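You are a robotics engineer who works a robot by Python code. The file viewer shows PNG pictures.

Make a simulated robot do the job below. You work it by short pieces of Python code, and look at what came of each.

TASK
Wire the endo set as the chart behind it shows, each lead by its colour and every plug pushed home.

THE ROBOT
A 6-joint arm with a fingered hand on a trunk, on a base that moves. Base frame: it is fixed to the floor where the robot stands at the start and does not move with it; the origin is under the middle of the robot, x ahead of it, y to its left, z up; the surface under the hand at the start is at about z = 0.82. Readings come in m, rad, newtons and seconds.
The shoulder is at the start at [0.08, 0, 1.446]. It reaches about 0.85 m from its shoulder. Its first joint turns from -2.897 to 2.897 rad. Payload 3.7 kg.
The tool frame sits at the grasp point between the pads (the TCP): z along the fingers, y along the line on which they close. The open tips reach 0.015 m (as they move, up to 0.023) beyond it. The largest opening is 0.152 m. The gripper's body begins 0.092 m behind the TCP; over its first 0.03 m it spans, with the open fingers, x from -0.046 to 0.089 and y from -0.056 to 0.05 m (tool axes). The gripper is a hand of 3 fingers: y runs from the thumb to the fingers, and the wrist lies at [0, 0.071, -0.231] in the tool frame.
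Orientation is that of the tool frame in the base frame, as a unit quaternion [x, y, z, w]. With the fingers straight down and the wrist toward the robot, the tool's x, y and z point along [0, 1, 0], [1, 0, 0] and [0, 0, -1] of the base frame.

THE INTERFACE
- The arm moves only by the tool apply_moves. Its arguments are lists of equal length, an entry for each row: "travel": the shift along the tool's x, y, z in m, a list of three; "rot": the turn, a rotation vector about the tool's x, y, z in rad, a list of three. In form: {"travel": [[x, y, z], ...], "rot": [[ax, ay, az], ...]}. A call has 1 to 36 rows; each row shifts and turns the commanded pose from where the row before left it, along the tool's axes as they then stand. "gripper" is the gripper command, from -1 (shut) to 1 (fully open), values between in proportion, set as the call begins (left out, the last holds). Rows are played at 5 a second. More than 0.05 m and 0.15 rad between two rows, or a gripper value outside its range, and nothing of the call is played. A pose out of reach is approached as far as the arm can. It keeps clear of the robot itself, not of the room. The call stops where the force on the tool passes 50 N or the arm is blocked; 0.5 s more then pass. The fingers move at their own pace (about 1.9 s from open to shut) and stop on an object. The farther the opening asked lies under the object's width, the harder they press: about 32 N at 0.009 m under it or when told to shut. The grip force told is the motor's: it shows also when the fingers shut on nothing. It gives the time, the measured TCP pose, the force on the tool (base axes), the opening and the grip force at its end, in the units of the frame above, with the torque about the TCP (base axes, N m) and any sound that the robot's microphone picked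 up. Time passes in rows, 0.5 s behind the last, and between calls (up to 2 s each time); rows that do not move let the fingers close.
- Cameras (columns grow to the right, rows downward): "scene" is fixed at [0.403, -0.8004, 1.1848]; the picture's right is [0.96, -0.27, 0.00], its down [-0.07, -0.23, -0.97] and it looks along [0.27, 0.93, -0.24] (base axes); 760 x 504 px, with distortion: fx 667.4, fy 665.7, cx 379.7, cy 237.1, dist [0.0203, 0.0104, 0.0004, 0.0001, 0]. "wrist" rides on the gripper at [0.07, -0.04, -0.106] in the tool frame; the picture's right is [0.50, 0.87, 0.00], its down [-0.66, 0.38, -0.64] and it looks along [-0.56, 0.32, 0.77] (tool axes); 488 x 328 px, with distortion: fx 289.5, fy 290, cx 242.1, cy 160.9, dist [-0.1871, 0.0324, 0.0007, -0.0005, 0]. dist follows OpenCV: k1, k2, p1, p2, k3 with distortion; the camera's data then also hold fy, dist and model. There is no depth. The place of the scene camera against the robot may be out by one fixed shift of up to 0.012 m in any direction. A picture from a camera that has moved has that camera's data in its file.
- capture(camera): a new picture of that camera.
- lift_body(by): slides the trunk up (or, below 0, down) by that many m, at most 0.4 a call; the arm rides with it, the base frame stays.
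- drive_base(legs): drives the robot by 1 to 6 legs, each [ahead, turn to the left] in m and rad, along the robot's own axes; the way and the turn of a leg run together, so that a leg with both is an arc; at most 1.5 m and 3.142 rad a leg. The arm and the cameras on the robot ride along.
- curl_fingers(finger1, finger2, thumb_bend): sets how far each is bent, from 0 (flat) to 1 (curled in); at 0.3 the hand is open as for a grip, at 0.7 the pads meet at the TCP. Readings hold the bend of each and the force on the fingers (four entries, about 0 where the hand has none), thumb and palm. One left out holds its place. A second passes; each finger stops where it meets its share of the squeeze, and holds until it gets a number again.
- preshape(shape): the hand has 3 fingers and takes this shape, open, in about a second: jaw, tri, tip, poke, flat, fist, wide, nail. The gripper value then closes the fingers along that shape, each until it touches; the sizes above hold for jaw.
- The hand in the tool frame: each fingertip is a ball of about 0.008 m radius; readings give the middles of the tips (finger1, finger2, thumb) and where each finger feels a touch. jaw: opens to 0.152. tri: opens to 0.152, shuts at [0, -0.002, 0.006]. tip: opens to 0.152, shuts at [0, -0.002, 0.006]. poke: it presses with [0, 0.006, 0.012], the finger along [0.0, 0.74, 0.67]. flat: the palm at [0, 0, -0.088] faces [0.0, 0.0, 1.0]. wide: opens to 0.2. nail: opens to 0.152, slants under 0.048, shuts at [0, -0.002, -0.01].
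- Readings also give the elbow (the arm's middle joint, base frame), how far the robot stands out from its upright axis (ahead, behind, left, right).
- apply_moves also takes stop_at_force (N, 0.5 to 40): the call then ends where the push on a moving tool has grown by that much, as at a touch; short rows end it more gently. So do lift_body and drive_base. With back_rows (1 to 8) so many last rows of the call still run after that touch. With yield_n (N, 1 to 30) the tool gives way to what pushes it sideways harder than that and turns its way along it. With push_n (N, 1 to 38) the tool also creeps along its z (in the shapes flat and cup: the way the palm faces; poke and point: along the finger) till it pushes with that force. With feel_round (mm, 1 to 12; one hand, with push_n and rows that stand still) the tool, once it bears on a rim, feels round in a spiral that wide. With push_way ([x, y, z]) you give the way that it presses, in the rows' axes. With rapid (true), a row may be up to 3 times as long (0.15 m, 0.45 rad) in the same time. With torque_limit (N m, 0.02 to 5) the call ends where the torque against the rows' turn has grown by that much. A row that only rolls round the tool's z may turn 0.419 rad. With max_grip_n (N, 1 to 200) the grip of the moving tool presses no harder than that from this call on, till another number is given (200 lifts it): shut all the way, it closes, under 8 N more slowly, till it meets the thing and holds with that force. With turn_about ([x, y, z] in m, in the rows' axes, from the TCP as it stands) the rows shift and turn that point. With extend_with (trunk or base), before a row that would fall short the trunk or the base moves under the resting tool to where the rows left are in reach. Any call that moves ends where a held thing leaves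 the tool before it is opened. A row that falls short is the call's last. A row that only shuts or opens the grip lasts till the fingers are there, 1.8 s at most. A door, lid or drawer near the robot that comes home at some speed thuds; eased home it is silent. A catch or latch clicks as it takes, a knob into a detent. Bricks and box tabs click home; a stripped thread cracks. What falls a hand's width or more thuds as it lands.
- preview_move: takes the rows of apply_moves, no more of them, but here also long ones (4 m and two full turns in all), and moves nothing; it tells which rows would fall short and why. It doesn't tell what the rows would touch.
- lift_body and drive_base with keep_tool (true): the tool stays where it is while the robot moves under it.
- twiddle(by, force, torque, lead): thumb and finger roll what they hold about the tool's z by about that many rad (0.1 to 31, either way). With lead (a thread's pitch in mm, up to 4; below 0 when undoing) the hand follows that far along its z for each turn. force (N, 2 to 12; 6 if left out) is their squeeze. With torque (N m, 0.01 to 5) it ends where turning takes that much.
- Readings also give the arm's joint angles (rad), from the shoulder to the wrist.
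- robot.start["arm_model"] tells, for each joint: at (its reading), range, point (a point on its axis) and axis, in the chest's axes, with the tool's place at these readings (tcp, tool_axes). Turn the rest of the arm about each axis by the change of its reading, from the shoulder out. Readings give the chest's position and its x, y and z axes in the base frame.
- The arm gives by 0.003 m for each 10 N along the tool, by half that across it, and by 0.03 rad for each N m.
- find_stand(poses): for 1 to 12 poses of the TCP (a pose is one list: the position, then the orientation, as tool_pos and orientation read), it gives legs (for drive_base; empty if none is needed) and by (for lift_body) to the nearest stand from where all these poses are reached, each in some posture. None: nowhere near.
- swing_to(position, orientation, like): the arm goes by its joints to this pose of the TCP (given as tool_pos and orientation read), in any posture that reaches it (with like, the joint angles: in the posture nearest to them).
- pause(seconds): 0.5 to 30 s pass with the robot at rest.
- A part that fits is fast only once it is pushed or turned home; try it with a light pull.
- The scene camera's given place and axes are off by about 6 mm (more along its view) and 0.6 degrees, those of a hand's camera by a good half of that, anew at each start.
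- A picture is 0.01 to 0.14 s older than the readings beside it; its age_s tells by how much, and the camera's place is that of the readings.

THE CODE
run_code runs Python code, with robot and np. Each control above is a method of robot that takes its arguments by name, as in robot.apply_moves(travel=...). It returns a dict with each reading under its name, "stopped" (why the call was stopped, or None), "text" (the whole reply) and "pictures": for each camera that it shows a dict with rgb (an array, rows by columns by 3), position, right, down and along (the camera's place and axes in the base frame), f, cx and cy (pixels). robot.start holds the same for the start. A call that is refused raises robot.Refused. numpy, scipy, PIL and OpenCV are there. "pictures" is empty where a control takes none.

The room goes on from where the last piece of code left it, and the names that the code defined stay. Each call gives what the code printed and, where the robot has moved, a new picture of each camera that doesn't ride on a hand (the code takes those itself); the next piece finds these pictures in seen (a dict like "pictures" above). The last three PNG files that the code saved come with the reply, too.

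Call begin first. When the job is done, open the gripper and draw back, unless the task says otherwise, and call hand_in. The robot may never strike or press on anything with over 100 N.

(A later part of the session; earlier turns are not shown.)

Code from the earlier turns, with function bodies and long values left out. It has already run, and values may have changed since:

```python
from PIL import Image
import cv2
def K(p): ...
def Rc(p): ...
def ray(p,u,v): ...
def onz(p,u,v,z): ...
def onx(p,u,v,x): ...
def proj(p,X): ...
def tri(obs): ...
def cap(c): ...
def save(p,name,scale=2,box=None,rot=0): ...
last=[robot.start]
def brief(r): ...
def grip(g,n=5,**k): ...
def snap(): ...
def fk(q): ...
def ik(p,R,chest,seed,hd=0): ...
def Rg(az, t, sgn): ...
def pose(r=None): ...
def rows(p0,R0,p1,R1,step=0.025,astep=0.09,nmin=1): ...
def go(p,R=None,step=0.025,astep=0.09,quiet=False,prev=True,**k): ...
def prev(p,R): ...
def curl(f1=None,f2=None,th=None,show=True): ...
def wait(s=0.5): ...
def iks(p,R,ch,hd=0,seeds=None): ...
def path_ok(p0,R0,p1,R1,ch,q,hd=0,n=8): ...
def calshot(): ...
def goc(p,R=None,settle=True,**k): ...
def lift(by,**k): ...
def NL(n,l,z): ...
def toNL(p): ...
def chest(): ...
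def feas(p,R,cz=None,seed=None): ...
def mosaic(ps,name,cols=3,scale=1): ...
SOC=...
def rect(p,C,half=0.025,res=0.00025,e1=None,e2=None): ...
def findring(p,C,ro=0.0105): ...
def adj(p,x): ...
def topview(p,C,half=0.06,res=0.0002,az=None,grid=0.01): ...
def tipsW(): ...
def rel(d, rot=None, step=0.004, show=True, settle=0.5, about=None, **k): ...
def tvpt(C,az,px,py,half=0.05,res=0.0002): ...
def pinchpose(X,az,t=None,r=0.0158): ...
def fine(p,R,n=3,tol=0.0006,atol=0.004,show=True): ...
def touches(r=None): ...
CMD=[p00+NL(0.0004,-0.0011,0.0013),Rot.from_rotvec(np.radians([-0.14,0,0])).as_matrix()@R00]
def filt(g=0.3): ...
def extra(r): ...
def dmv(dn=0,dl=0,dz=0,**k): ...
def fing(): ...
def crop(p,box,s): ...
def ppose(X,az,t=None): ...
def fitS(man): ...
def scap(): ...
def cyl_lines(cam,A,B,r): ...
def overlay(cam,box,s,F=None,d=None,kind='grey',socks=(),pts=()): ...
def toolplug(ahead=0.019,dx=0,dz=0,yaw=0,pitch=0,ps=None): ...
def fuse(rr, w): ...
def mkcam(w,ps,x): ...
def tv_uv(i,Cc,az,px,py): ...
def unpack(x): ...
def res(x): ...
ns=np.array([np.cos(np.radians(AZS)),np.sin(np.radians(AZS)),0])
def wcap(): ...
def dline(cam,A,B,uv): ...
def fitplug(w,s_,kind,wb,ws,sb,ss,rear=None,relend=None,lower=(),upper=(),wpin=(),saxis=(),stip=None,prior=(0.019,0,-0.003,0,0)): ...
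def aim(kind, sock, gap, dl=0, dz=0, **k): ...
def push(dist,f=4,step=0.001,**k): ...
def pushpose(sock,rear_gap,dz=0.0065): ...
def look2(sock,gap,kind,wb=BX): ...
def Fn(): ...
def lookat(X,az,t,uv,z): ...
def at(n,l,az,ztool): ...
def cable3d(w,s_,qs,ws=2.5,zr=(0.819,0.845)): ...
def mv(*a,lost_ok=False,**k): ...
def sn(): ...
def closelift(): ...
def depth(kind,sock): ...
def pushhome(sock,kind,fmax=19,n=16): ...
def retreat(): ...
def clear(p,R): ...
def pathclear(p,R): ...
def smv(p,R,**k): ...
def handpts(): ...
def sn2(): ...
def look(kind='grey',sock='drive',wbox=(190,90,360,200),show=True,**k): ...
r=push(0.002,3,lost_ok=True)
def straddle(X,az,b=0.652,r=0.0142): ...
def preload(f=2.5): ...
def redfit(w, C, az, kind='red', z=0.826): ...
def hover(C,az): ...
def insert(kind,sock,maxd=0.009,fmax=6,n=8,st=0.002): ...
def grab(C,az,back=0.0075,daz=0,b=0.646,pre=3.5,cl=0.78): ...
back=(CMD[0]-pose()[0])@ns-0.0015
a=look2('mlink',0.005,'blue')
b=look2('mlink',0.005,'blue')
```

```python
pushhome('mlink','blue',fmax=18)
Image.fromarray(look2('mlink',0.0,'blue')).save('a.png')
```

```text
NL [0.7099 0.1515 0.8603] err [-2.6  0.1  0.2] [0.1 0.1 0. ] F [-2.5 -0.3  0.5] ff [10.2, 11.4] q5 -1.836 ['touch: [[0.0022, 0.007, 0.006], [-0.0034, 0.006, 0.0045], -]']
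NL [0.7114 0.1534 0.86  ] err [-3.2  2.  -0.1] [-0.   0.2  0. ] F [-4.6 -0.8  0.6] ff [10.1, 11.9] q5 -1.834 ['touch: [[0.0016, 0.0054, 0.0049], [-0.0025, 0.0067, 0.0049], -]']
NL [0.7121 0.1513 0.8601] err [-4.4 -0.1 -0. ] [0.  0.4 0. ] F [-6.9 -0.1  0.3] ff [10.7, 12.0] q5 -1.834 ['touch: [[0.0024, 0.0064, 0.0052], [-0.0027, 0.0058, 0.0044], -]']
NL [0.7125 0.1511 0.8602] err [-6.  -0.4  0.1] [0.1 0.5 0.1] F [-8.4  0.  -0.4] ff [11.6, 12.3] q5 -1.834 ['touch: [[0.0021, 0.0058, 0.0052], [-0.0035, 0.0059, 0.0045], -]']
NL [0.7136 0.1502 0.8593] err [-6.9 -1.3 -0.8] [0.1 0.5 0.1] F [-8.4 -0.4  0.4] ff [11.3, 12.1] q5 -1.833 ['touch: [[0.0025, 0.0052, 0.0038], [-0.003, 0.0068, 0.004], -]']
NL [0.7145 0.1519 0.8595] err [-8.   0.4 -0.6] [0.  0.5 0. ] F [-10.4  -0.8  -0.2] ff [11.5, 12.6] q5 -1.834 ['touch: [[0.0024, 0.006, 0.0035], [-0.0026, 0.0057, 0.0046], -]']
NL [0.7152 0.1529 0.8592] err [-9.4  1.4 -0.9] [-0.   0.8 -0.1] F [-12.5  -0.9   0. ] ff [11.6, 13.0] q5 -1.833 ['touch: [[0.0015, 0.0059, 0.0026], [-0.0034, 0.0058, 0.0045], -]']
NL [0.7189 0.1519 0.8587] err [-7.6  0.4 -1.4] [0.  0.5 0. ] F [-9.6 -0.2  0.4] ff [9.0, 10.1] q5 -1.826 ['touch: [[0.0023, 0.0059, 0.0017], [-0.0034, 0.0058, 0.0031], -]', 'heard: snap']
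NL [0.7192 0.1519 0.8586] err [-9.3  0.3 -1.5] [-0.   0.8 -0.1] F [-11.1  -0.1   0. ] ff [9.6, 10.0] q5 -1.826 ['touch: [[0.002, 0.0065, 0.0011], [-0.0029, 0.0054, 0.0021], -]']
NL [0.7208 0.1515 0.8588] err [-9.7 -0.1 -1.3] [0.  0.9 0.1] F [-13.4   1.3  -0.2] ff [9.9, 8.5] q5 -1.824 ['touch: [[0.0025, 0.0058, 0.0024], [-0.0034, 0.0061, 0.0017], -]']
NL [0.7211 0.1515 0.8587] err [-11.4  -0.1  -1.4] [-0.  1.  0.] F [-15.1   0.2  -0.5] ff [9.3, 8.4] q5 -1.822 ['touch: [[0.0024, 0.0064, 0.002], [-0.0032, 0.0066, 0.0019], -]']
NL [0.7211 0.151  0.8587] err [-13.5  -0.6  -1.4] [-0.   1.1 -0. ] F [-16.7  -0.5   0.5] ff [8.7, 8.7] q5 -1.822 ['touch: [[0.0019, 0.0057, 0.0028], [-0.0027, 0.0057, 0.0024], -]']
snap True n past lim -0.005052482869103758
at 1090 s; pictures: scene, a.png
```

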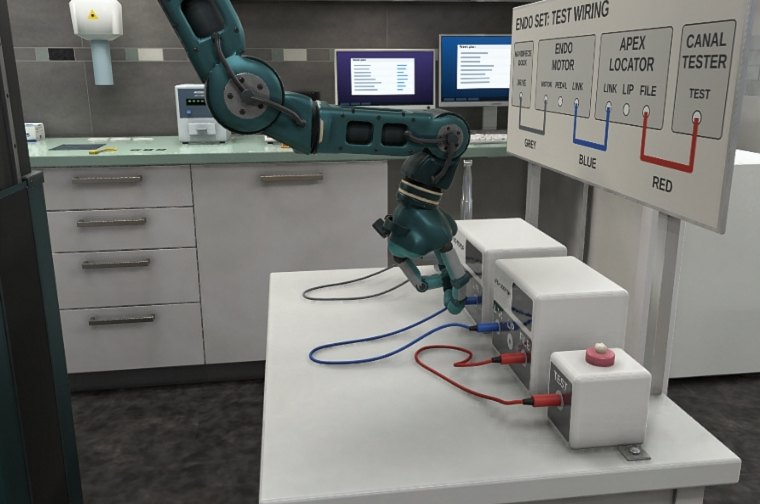

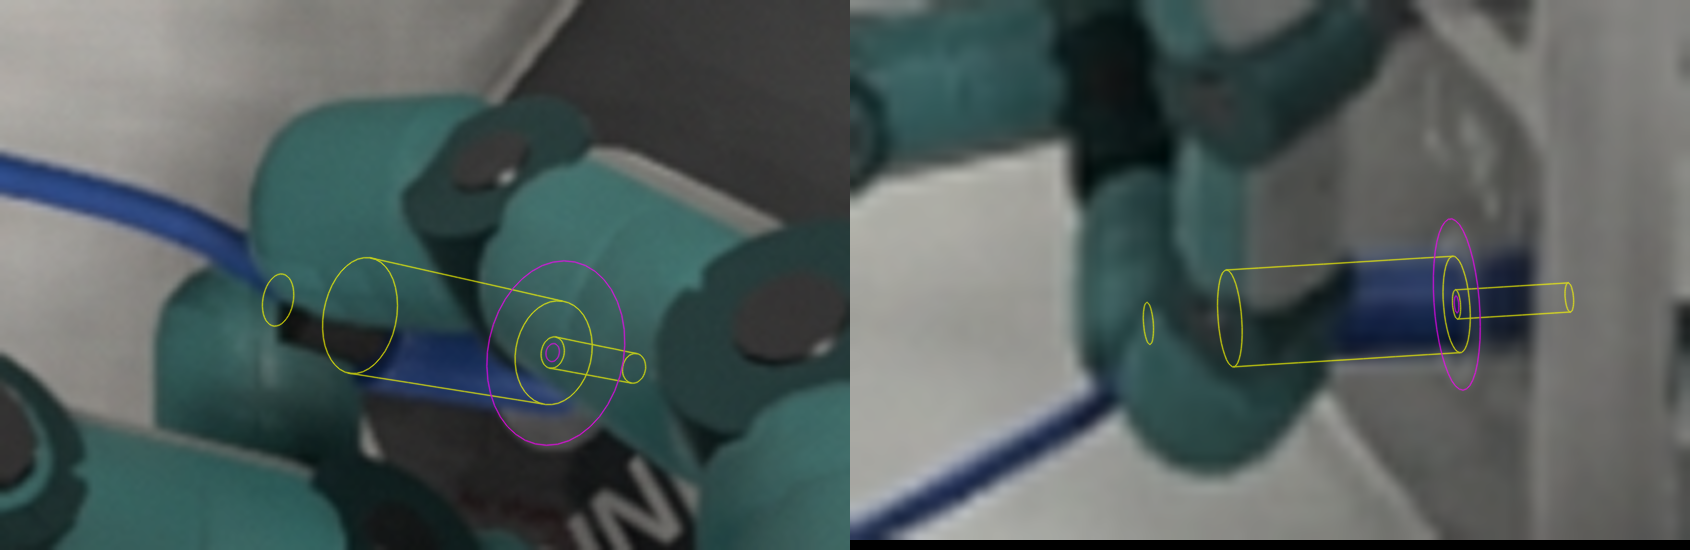

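```python
retreat()
for (n_,l_,z_,a_) in ((0.705,0.155,0.888,5),(0.67,0.16,0.895,35),(0.63,0.17,0.92,60)):
    p,R=pinchpose(NL(n_,l_,z_),a_); print(feas(p,R)); smv(p,R,step=0.012,astep=0.08,lost_ok=True)
w=wcap(); save(w,'w',3)
s_=scap(); ims=[]
for sock,kind in (('drive','grey'),('motor','grey'),('mlink','blue'),('alink','blue'),('file','red'),('test','red')):
    u,v=proj(s_,SOC[sock])[0]; sb=(int(u)-42,int(v)-15,int(u)+12,int(v)+15)
    ims.append(overlay(s_,sb,10,SOC[sock],ns,kind))
Image.fromarray(np.vstack([np.hstack(ims[:3]),np.hstack(ims[3:])])).save('a.png')
```

```text
NL [0.7194 0.1521 0.8598] err [-3.7  0.6 -0.3] [-0.1  0.3  0. ] F [-2.7 -0.5  0. ] ff [6.6, 7.1] q5 -1.826 ['touch: [[0.0021, 0.0057, 0.0013], [-0.0032, 0.0063, 0.0024], -]']
NL [0.7215 0.152  0.8859] err [0.5 0.5 1.8] [-0.2  0.   0.1] F [-0.2  0.2 -0.4] ff [0.0, 0.0] q5 -1.925 []
[-0.16  0.18  1.48 -0.03 -1.97 -0.08]
clear 0.014 NL [0.6942 0.1531 0.8915] err [-1.5  0.1  0.9] [-0.1 -0.2 -0.1] F [ 0.1  0.2 -0.3] ff [0.1, 0.0] q5 -1.979 []
[-0.14  0.09  1.62 -0.19 -1.97 -0.67]
clear 0.031 NL [0.6627 0.1555 0.8978] err [-0.3  2.   0.2] [ 0.2 -0.  -0.3] F [ 0.2 -0.1  0. ] ff [0.1, 0.0] q5 -1.972 []
[-0.16  0.01  1.81 -0.29 -1.98 -1.13]
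clear 0.045 NL [0.6261 0.1626 0.9223] err [-0.3  1.5 -0.3] [-0.1  0.1 -0.1] F [-0.1 -0.1  0.3] ff [0.0, 0.0] q5 -1.979 []
at 1102 s; pictures: scene, w.png, a.png
```

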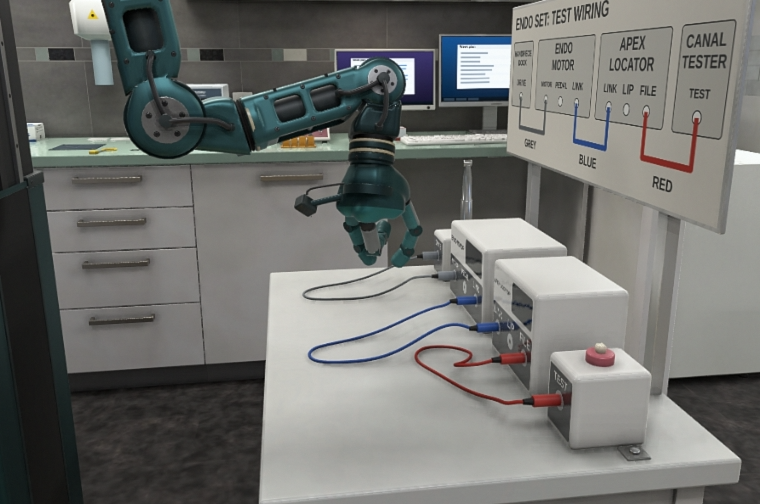

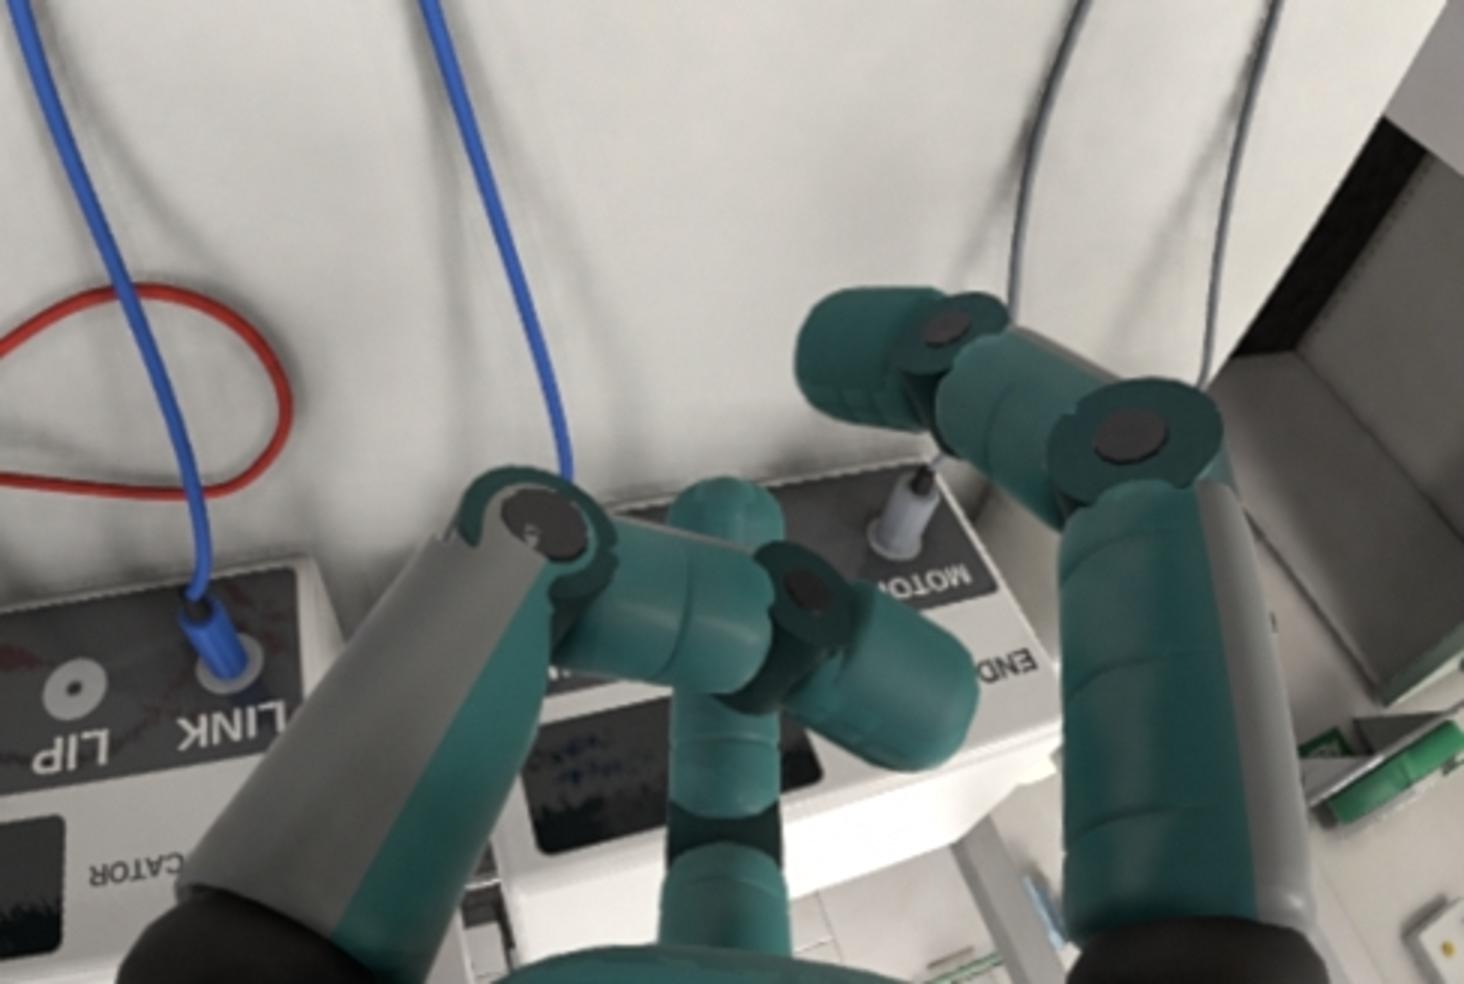

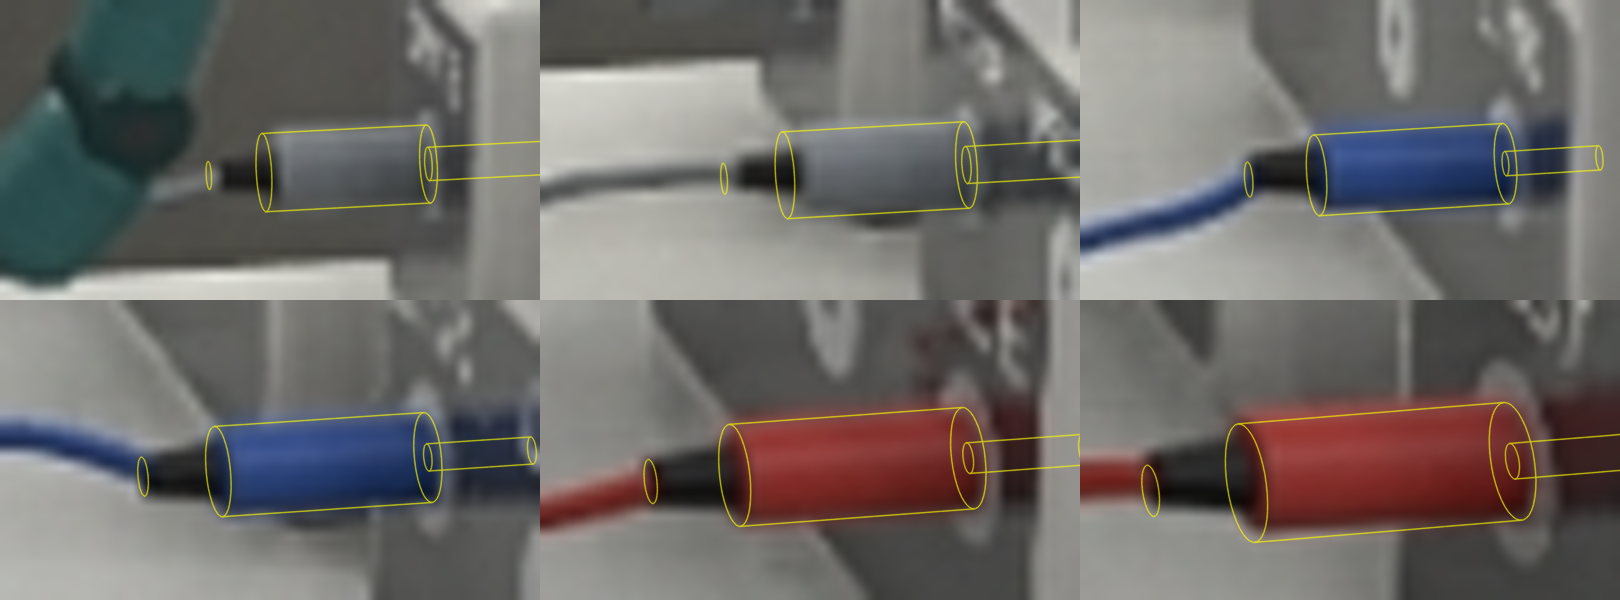

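```python
for (n_,l_,z_,a_,t_) in ((0.60,0.16,0.95,70,10),(0.56,0.14,1.02,80,0)):
    p=NL(n_,l_,z_); R=Rg(a_,t_,1); print(feas(p,R)); smv(p,R,step=0.015,astep=0.06,lost_ok=True)
r=robot.apply_moves(travel=[[0,0,0]]*10,rot=[[0,0,0]]*10,gripper=1); last[0]=r
r=wait(2); print(r['text'])
w=wcap(); save(w,'w',3); s_=scap(); save(s_,'s',2)
```

```text
None
clear 0.078 would fall short: row 1, 2, 3 (row 1: joint 5 at its end (1 is at the shoulder); short by 0.006 m and 0.035 rad; no clear posture reaches the last pose from here; it does with the tool turned by [0.244, -0.087, 0.0] rad about the base axes; with extend_with the robot looks for a place from which the rows are in reach)
fingertips at the last pose, as now bent (base frame): [[0.601, 0.097, 0.946], [0.637, 0.084, 0.947], [0.622, 0.1, 0.995]]
Traceback (most recent call last):
  File "code145", line 2, in <module>
    p=NL(n_,l_,z_); R=Rg(a_,t_,1); print(feas(p,R)); smv(p,R,step=0.015,astep=0.06,lost_ok=True)
                                                     ~~~^^^^^^^^^^^^^^^^^^^^^^^^^^^^^^^^^^^^^^^^
  File "code67", line 23, in smv
    return mv(p,R,**k)
  File "code53", line 4, in mv
    r=_mv(*a,**k)
  File "code26", line 12, in mv
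    print(r['text']); raise RuntimeError('not in reach')
                      ^^^^^^^^^^^^^^^^^^^^^^^^^^^^^^^^^^
RuntimeError: not in reach
at 1102 s; pictures: scene
```

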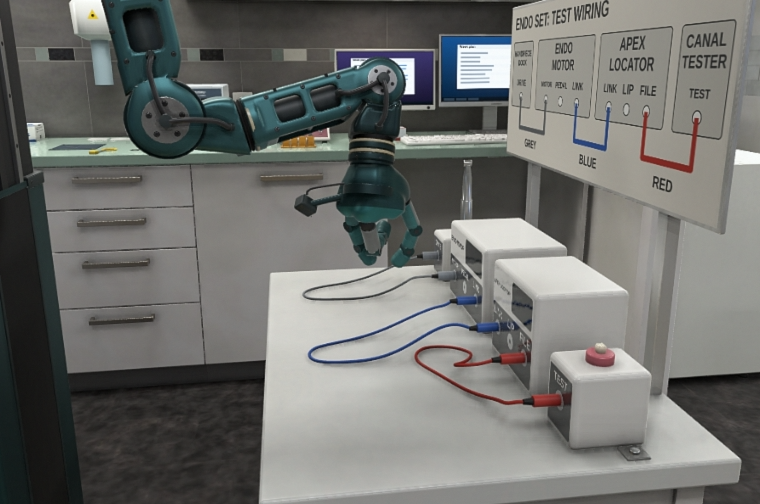

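```python
for (n_,l_,z_,a_,t_) in ((0.62,0.17,0.935,60,32),(0.61,0.16,0.96,55,42),(0.60,0.15,0.99,50,52),(0.60,0.15,1.02,45,60),(0.58,0.15,0.99,45,55)):
    p=NL(n_,l_,z_); R=Rg(a_,t_,1); tr,ro=rows(CMD[0],CMD[1],p,R,0.04,0.12)
    print((n_,l_,z_,a_,t_),feas(p,R),round(clear(p,R),3),robot.preview_move(travel=tr,rot=ro)['text'][:90])
```

```text
(0.62, 0.17, 0.935, 60, 32) [-0.07 -0.06  1.91 -0.13 -1.91 -1.16] 0.092 every row is in reach
fingertips at the last pose, as now bent (base frame): [[0.626, 0.10
(0.61, 0.16, 0.96, 55, 42) [ 0.1  -0.14  2.04  0.03 -1.88 -1.19] 0.117 every row is in reach
fingertips at the last pose, as now bent (base frame): [[0.616, 0.09
(0.6, 0.15, 0.99, 50, 52) [ 0.29 -0.22  2.14  0.21 -1.86 -1.24] 0.143 every row is in reach
fingertips at the last pose, as now bent (base frame): [[0.606, 0.09
(0.6, 0.15, 1.02, 45, 60) [ 0.39 -0.28  2.22  0.35 -1.84 -1.21] 0.158 every row is in reach
fingertips at the last pose, as now bent (base frame): [[0.608, 0.09
(0.58, 0.15, 0.99, 45, 55) [ 0.35 -0.33  2.2   0.26 -1.78 -1.22] 0.162 every row is in reach
fingertips at the last pose, as now bent (base frame): [[0.588, 0.09
at 1102 s; pictures: scene
```

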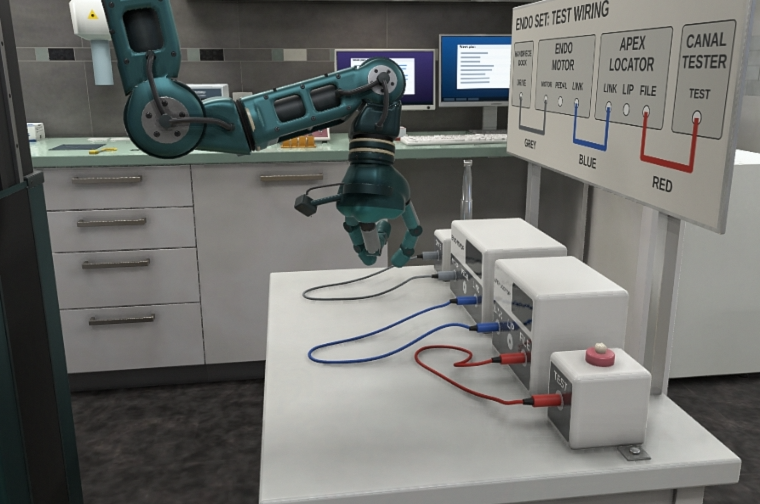

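```python
for (n_,l_,z_,a_,t_) in ((0.62,0.17,0.935,60,32),(0.61,0.16,0.965,55,42),(0.595,0.15,1.005,50,52)):
    smv(NL(n_,l_,z_),Rg(a_,t_,1),step=0.012,astep=0.05,lost_ok=True)
r=robot.apply_moves(travel=[[0,0,0]]*10,rot=[[0,0,0]]*10,gripper=1); last[0]=r
r=wait(2); print(r['text'])
w=wcap(); save(w,'w',3); s_=scap(); save(s_,'s',2)
st=robot.start['pictures']['scene']['rgb']
Image.fromarray(np.hstack([cv2.resize(x[140:504,240:760],None,fx=1.6,fy=1.6,interpolation=cv2.INTER_CUBIC) for x in (st,s_['rgb'])])).save('a.png')
```

```text
clear 0.078 NL [0.6204 0.1708 0.9357] err [0.4 0.8 0.7] [-0.1 -0.3 -0.1] F [ 0.2  0.4 -0.2] ff [0.0, 0.0] q5 -1.913 []
clear 0.092 NL [0.6084 0.1588 0.9653] err [-1.6 -1.2  0.3] [-0.3  0.2 -0.1] F [-0.2 -0.2 -0. ] ff [0.0, 0.1] q5 -1.908 []
clear 0.120 NL [0.5943 0.1501 1.0056] err [-0.7  0.1  0.6] [ 0.2 -0.4 -0.1] F [-0.1 -0.3 -0.1] ff [0.0, 0.1] q5 -1.911 []
time_s: 1112.6
tool_pos: [0.609, 0.0701, 1.0057]
orientation: [0.307, 0.843, 0.414, 0.153]
force: [0.6, 0.4, -0.1]
mean force: [-0.06, -0.01, 0.15]
wrist_torque: [0.0, 0.0, -0.04]
grip_width: 0.1513
grasp_force: 0.1
shape: jaw
bend: [0.3, 0.3, 0.3]
finger forces: [0.1, 0.0, 0.0, 0.0, 0.1, 0.0]
fingertips: [[0.0736, 0.0418, 0.0071], [-0.0737, 0.0421, 0.0062], [-0.0001, -0.0853, 0.0061]]
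joint angles: [0.295, -0.234, 0.0, 2.213, 0.22, -1.911, -1.229]
elbow: [0.2913, 0.0712, 1.1299]
trunk travel left (down, up): [-0.832, 0.008]
robot x, y, heading: [0.2546, 0.0642, -0.143]
stands out: [0.445, 0.268, 0.304, 0.304]
chest position: [0.2505, 0.0651, 1.4715]
chest axes: [[0.9897, -0.1433, 0.0], [0.1433, 0.9897, 0.0], [0.0, 0.0, 1.0]]
at 1113 s; pictures: scene, w.png, s.png, a.png
```

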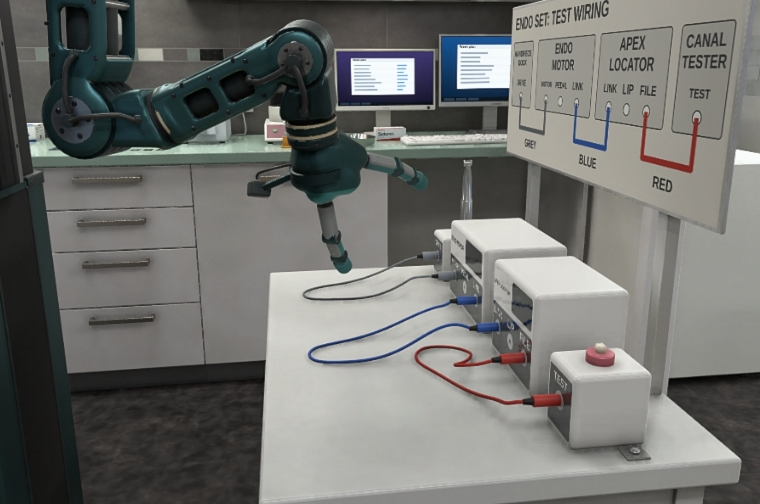

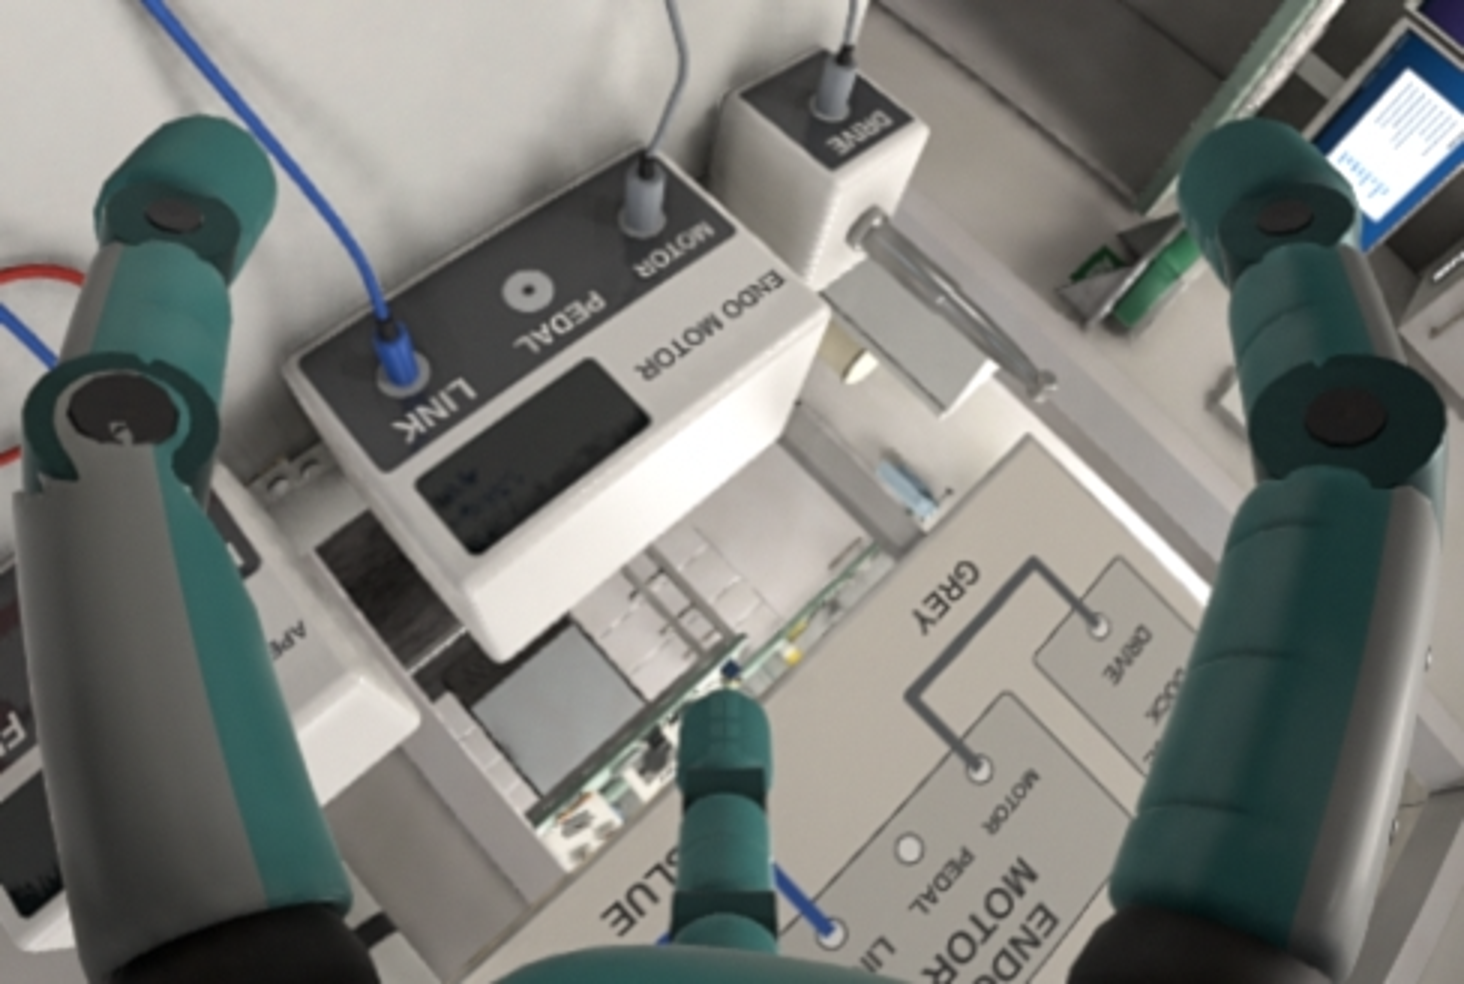

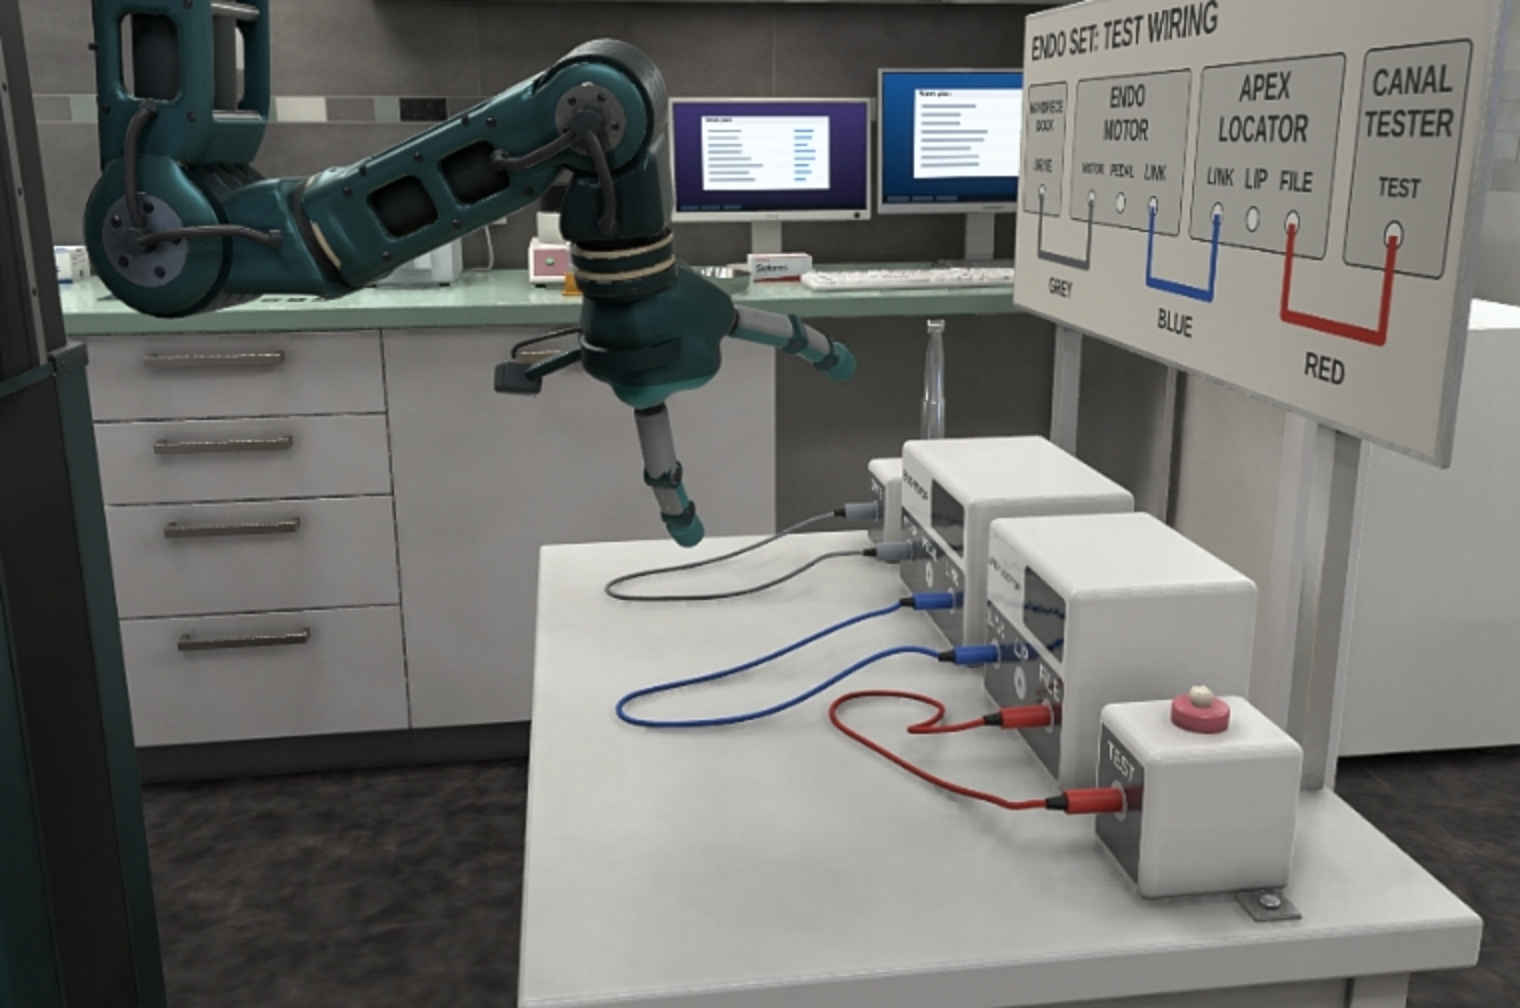

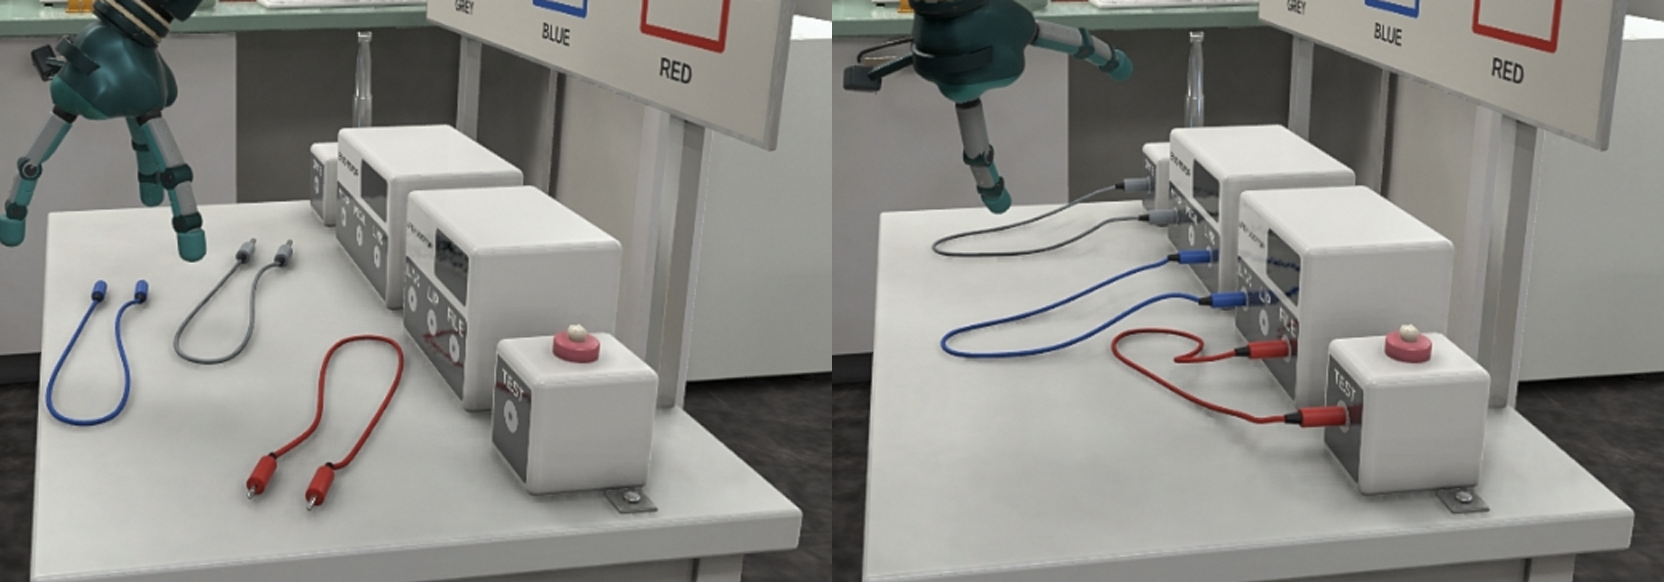

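Request:
hand_in()

```text
Handed in.
```

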